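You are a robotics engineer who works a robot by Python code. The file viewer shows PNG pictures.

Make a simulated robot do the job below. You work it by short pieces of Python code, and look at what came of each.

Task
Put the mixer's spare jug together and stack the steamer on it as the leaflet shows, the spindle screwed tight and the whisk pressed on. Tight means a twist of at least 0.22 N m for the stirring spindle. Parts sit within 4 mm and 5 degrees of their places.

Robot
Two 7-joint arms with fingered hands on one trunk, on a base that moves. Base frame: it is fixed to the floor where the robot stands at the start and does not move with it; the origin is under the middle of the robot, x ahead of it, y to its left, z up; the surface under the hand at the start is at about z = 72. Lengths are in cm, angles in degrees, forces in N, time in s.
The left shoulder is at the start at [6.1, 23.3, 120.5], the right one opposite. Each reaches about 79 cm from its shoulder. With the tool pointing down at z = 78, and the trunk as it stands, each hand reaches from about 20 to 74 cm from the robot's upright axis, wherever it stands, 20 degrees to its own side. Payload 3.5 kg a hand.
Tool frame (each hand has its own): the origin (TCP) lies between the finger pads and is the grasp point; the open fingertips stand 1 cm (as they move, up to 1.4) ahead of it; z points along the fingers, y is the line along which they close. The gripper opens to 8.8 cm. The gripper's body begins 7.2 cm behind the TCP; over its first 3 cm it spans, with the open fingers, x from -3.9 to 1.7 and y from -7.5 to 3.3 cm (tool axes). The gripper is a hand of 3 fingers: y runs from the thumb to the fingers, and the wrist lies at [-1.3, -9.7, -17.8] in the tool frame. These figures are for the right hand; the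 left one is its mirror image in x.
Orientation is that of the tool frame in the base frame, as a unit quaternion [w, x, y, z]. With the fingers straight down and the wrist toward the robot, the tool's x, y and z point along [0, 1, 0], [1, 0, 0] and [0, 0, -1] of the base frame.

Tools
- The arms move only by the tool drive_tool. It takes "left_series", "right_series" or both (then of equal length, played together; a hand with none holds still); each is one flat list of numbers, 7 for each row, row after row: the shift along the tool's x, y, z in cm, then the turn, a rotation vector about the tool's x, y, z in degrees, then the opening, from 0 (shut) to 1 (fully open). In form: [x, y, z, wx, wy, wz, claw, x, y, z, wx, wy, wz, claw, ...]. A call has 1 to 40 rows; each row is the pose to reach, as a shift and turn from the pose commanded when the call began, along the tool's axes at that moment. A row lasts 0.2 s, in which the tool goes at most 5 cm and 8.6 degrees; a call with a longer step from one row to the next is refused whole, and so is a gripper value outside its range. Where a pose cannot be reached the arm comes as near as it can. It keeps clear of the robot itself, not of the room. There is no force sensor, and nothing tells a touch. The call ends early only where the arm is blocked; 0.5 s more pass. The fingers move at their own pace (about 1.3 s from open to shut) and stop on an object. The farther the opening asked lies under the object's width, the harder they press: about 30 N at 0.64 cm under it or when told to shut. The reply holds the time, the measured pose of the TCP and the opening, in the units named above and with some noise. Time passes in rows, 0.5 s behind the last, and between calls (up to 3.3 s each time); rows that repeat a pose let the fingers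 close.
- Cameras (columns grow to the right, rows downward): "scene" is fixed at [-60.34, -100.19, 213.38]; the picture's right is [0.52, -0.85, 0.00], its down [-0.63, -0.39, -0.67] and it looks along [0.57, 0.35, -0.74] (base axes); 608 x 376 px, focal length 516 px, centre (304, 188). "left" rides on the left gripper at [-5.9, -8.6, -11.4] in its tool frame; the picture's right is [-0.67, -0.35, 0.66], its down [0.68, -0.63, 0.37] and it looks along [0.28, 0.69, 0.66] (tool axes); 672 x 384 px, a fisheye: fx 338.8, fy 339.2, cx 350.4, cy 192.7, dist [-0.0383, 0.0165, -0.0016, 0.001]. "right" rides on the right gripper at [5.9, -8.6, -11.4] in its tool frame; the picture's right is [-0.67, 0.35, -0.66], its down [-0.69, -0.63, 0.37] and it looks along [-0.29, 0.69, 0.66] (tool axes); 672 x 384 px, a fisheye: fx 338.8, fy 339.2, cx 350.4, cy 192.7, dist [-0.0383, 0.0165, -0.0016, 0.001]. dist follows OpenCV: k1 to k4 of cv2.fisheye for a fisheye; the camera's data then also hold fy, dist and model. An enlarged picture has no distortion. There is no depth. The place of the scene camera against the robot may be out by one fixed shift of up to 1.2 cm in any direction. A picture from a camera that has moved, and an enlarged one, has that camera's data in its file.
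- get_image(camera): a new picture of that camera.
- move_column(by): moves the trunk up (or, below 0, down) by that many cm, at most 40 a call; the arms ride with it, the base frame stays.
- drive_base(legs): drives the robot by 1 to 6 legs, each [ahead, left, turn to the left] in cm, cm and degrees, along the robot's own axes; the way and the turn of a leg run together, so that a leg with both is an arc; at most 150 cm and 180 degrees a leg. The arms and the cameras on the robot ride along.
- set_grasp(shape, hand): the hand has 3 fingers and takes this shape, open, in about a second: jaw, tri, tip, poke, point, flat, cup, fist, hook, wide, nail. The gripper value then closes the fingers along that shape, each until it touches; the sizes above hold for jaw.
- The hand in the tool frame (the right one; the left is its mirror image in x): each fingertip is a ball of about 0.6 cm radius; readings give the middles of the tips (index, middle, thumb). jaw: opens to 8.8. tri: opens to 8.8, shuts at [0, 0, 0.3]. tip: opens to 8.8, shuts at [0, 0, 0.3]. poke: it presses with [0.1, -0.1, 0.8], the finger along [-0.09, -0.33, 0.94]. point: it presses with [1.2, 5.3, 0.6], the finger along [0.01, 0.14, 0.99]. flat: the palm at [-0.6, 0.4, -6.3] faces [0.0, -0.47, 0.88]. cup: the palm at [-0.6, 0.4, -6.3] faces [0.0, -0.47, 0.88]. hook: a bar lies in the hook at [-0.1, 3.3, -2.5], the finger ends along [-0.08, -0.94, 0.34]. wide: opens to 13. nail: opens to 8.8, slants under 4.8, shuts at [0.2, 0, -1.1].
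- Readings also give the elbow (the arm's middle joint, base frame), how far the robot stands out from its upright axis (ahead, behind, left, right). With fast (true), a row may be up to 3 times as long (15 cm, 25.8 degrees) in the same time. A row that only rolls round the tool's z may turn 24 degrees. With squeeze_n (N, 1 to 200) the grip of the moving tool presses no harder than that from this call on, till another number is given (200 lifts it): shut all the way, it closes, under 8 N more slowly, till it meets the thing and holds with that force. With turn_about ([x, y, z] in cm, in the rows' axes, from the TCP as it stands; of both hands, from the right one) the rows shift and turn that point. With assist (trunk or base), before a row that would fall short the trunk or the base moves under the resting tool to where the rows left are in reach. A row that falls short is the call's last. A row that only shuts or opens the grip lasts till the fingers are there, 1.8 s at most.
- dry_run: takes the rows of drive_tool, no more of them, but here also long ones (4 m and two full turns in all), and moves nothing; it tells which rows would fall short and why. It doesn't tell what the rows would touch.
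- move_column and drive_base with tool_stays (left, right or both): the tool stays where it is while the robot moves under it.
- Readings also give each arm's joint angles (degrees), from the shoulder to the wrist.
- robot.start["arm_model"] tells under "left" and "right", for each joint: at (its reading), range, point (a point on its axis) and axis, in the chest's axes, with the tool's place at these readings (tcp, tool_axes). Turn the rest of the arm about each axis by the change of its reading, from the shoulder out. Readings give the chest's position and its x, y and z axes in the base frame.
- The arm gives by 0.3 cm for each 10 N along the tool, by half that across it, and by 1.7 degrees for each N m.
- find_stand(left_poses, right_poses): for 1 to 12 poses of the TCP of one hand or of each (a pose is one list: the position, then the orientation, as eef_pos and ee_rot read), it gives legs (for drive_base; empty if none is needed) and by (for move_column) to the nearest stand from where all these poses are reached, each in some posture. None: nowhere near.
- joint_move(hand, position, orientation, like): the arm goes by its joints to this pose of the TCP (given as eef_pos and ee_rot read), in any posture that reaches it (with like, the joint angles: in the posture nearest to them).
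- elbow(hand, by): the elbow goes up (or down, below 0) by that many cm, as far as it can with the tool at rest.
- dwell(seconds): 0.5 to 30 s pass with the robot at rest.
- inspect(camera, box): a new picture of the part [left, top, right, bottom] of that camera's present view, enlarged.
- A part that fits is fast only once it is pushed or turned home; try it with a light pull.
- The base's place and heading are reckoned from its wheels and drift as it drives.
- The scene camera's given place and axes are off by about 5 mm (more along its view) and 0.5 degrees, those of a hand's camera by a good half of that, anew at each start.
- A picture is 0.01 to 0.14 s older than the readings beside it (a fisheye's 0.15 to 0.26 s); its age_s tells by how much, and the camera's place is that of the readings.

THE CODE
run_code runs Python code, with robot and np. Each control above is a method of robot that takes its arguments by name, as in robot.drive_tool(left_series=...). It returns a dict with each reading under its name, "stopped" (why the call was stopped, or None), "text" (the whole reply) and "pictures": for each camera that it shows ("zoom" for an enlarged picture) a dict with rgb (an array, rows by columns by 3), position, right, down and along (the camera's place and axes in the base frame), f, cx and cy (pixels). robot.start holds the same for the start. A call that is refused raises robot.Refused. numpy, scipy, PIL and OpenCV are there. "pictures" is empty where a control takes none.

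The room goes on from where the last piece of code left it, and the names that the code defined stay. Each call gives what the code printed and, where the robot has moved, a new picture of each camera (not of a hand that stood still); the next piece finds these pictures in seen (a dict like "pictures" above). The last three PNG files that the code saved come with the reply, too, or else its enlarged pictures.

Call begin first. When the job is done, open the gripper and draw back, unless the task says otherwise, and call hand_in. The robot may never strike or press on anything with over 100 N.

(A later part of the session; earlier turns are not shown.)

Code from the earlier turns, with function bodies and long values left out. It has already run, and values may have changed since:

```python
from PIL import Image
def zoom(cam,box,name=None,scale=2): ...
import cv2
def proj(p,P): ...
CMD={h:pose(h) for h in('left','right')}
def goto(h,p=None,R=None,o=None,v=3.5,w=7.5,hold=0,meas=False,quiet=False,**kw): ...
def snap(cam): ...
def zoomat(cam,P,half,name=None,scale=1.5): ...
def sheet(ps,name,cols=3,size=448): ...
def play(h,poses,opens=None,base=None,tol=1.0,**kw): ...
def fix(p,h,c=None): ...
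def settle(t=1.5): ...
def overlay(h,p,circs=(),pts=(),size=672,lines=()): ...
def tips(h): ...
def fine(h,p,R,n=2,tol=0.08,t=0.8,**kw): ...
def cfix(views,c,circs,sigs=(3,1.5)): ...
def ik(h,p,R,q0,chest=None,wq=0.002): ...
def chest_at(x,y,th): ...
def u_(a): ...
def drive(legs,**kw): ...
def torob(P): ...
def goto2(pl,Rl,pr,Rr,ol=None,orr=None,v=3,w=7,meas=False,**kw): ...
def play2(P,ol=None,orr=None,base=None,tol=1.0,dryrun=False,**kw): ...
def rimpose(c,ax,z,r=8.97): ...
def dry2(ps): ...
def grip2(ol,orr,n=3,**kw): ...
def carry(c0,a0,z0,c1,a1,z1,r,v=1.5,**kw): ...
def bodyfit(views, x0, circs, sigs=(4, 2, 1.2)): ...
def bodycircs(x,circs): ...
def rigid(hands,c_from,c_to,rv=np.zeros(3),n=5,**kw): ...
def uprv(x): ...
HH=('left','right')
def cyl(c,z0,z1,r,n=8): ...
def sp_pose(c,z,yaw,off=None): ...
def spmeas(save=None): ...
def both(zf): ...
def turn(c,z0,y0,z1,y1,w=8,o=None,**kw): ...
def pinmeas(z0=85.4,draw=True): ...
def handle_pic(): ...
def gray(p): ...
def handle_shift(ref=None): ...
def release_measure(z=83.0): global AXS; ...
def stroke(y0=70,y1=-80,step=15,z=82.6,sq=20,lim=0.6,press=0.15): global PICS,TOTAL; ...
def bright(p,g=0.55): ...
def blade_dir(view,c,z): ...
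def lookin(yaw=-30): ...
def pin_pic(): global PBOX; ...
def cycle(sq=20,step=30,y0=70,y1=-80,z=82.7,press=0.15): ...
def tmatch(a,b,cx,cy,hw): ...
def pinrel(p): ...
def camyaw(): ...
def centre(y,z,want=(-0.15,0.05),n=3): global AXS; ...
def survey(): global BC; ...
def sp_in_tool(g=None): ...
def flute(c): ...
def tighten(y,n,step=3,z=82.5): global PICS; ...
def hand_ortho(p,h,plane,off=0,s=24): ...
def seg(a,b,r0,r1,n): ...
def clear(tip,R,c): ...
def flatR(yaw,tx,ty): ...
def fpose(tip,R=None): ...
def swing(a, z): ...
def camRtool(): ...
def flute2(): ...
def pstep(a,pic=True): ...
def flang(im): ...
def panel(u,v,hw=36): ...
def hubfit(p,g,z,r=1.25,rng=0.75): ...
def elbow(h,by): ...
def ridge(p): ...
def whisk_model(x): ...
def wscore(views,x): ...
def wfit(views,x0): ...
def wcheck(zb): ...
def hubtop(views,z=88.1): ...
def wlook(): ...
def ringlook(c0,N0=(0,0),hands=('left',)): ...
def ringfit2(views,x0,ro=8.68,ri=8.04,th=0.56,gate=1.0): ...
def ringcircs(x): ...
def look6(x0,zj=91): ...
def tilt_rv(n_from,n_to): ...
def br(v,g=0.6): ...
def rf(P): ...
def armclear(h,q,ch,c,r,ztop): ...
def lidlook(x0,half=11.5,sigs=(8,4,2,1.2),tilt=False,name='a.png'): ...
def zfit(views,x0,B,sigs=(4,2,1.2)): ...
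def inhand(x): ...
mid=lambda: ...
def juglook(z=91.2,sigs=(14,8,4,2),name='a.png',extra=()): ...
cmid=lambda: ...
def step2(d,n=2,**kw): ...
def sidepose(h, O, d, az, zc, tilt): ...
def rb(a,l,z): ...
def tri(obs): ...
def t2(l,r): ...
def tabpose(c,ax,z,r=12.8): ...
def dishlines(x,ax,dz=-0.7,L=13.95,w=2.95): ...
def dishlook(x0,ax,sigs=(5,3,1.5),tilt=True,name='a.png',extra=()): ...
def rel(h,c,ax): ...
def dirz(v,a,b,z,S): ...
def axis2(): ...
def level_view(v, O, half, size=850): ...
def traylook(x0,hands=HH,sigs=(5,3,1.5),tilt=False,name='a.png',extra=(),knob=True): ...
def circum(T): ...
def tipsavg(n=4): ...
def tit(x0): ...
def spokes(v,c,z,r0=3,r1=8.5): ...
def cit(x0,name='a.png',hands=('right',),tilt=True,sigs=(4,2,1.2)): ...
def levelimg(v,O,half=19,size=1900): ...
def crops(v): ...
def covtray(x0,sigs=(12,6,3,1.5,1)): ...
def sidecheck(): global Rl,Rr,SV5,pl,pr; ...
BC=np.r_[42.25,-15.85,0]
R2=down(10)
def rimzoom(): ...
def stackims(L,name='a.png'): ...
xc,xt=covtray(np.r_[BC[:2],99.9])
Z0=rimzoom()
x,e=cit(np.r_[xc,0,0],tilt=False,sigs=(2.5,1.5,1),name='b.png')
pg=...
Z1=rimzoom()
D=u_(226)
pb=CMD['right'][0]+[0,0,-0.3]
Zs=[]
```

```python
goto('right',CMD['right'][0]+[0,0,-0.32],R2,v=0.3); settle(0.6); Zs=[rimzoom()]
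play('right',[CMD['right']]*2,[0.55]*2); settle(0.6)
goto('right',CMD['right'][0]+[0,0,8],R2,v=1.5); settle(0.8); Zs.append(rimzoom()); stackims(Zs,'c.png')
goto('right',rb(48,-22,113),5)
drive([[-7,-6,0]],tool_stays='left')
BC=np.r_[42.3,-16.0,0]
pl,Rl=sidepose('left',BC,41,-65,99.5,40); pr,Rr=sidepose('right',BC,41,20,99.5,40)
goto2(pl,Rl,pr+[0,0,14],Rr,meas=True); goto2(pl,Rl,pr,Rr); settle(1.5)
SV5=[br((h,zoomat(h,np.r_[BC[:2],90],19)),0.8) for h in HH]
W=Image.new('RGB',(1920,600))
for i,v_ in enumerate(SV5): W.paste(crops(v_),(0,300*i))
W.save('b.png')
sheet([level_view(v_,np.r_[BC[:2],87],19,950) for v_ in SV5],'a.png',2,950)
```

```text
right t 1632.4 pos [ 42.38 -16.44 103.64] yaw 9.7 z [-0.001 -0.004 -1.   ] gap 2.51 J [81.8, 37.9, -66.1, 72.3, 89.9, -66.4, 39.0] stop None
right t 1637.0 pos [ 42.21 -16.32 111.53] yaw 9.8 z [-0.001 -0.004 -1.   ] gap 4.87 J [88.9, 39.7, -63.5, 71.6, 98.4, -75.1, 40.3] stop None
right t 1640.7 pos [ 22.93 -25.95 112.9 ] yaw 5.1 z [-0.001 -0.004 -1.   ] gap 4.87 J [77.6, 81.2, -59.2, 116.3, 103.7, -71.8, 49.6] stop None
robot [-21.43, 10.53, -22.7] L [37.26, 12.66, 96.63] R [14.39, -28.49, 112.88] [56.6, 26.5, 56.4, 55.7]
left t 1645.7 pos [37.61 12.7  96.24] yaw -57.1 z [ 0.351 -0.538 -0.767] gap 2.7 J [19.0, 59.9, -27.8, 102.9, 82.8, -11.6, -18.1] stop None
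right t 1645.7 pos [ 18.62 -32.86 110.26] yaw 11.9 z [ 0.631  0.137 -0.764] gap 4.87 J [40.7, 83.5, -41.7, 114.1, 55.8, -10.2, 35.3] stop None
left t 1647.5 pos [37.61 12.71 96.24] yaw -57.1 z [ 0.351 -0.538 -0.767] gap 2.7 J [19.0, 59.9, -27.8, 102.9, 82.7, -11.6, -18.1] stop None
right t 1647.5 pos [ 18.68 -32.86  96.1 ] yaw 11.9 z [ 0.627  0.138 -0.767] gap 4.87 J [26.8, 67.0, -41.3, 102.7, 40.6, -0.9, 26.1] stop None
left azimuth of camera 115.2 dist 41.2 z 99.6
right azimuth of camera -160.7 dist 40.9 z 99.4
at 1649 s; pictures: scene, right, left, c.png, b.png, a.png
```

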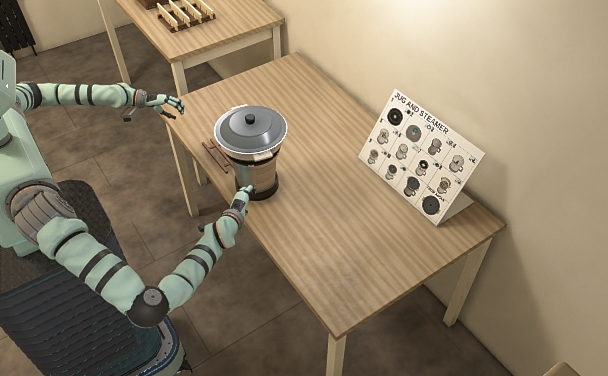

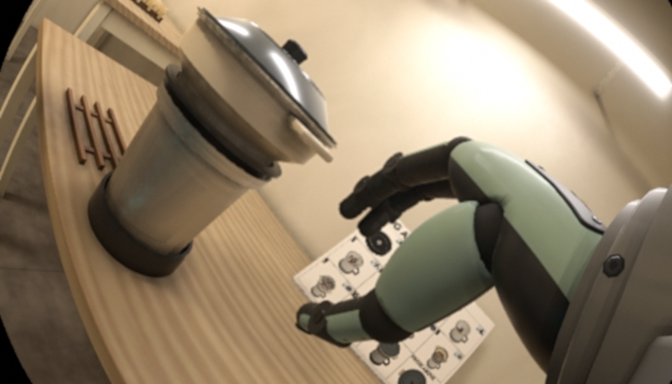

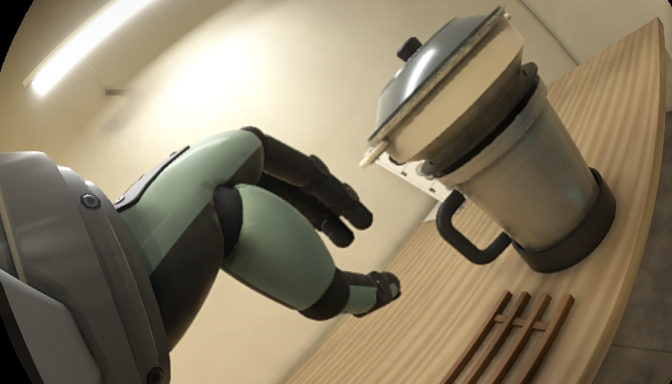

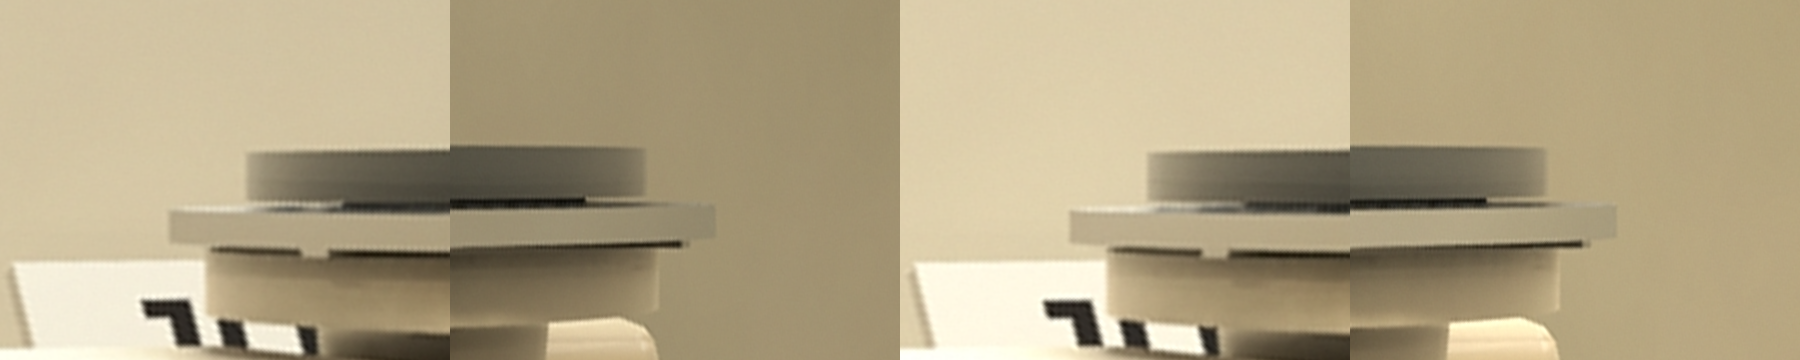

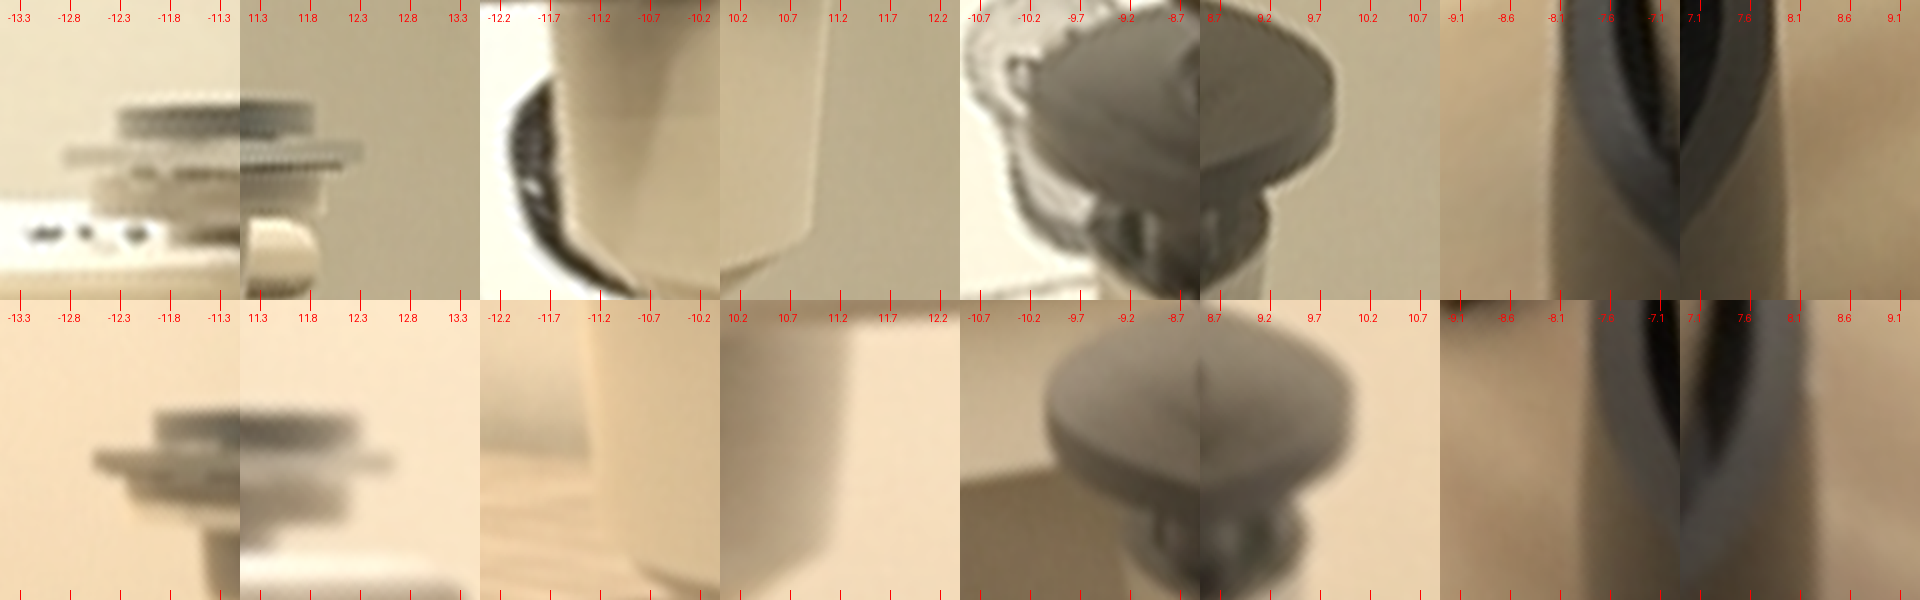

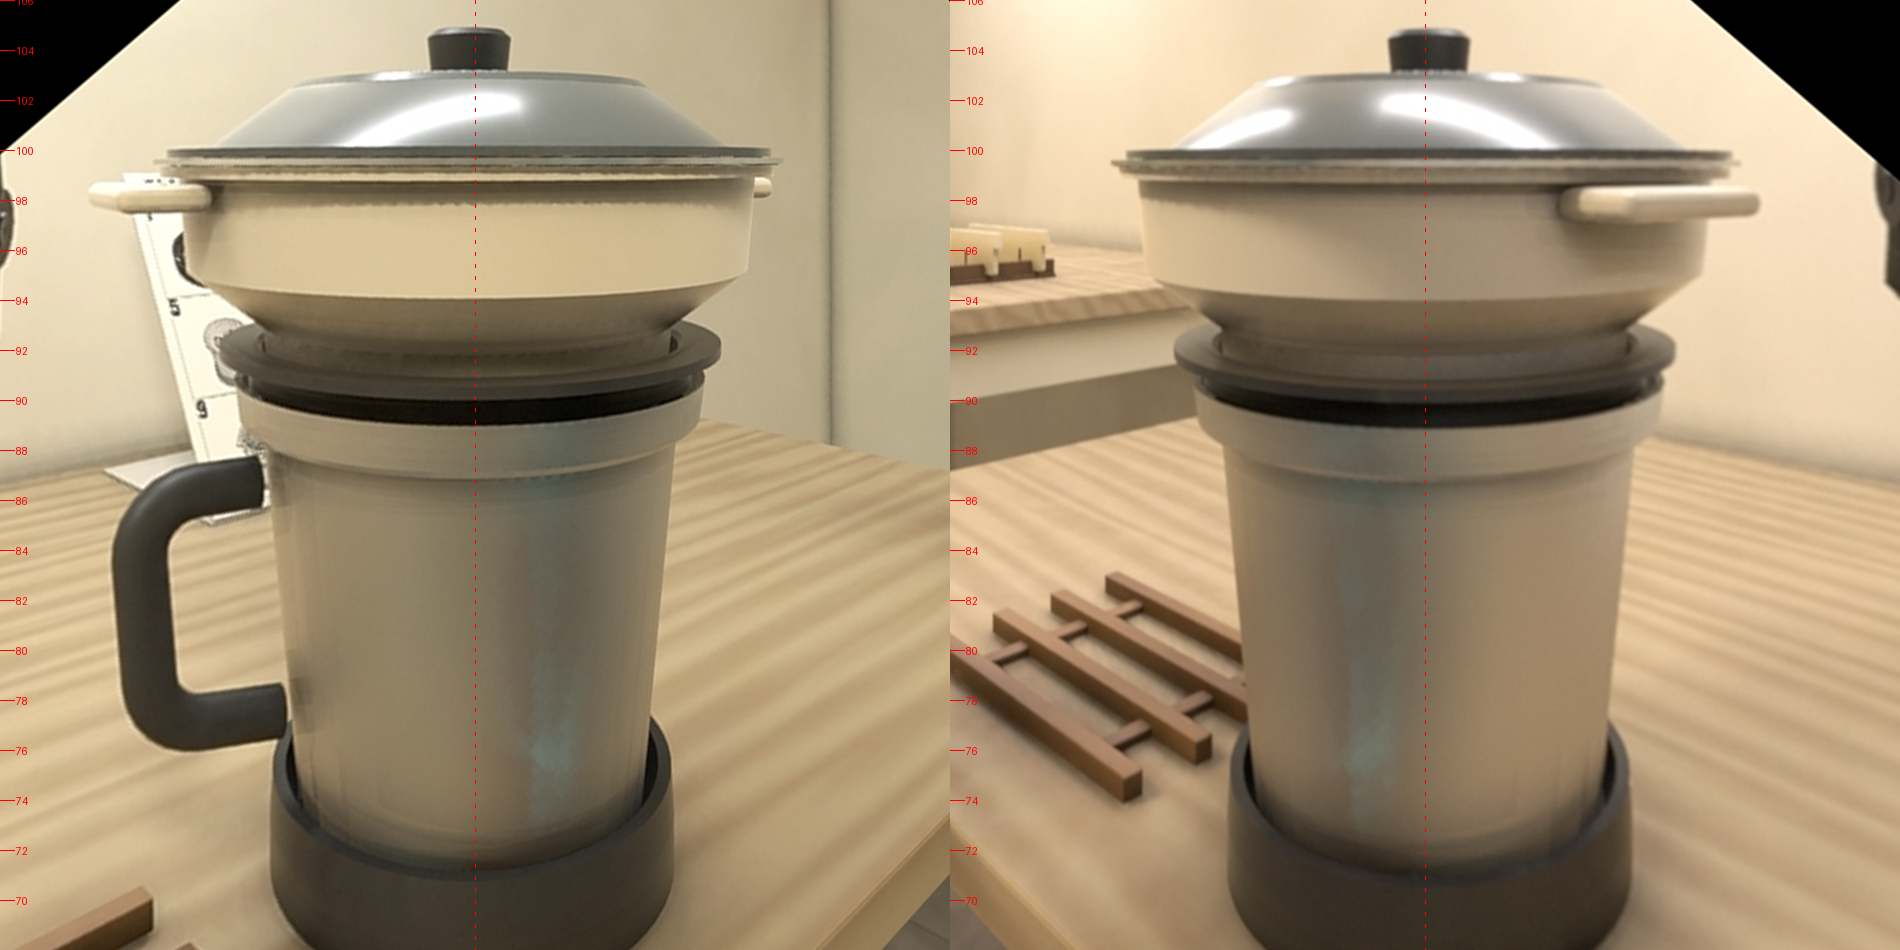

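```python
goto2(pl+[0,0,14],Rl,pr+[0,0,14],Rr)
goto2(rb(48,26,112),-50,rb(48,-26,112),0,1.0,1.0)
settle(3)
F=[(h,zoomat(h,np.r_[BC[:2],88],24)) for h in HH]
S=zoom('scene',[140,40,520,290],None)
sheet([overlay(*v_,size=640) for v_ in F]+[Image.fromarray(S['rgb'])],'a.png',3,640)
```

```text
left t 1650.7 pos [ 37.67  12.75 110.38] yaw -57.0 z [ 0.351 -0.535 -0.768] gap 2.7 J [25.2, 68.2, -15.4, 113.7, 77.6, -30.2, 11.8] stop None
right t 1650.7 pos [ 18.76 -32.88 110.34] yaw 11.9 z [ 0.627  0.138 -0.767] gap 4.87 J [41.4, 83.5, -42.3, 113.9, 55.6, -10.3, 35.8] stop None
left t 1652.9 pos [ 32.84  15.96 112.03] yaw -50.1 z [ 0.004 -0.001 -1.   ] gap 8.79 J [55.7, 79.1, -34.1, 115.0, 104.8, -81.6, 45.3] stop None
right t 1652.9 pos [ 12.8  -31.98 112.04] yaw 0.0 z [-0.003  0.003 -1.   ] gap 8.21 J [73.7, 86.4, -58.2, 116.8, 102.6, -69.4, 49.5] stop None
at 1656 s; pictures: scene, right, left, a.png
```

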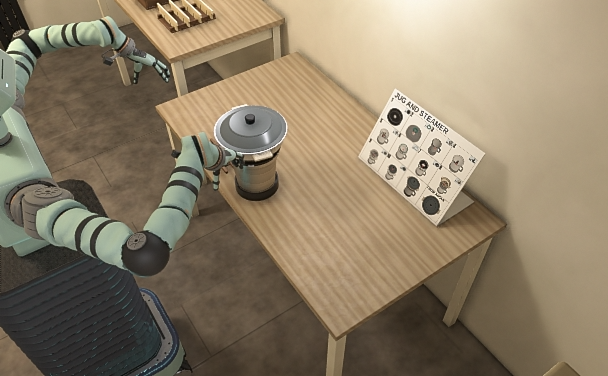

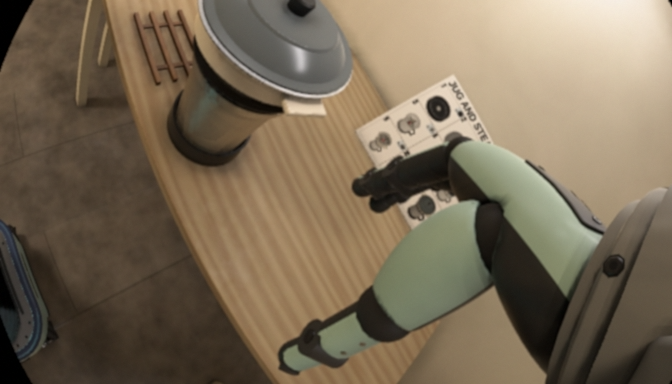

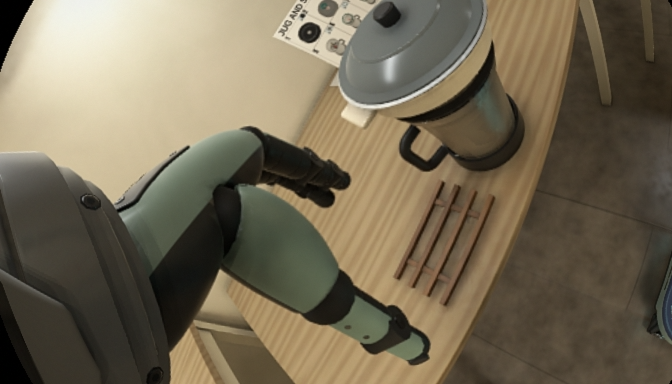

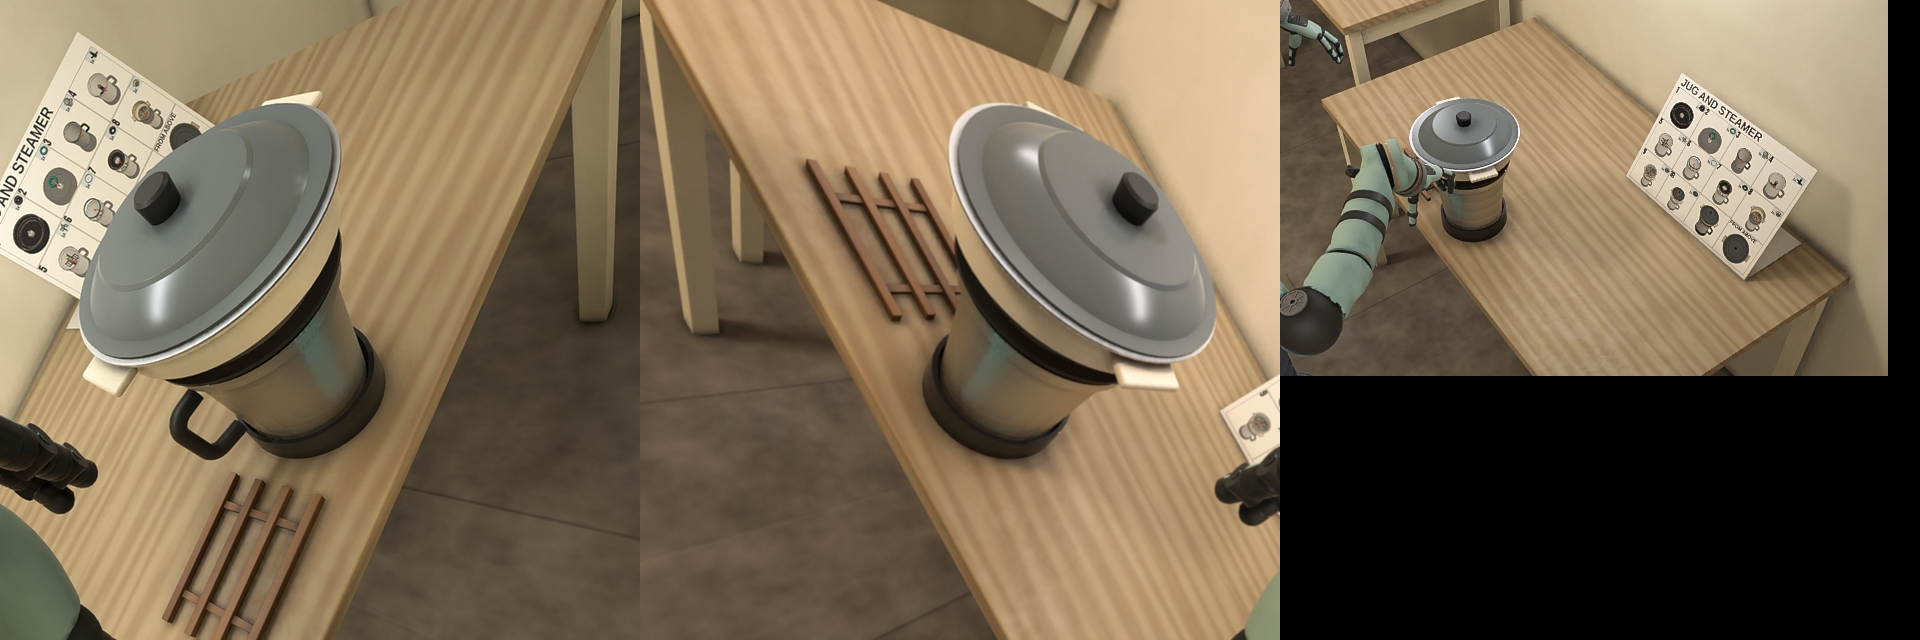

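Request:
hand_in()

```text
Handed in.
```

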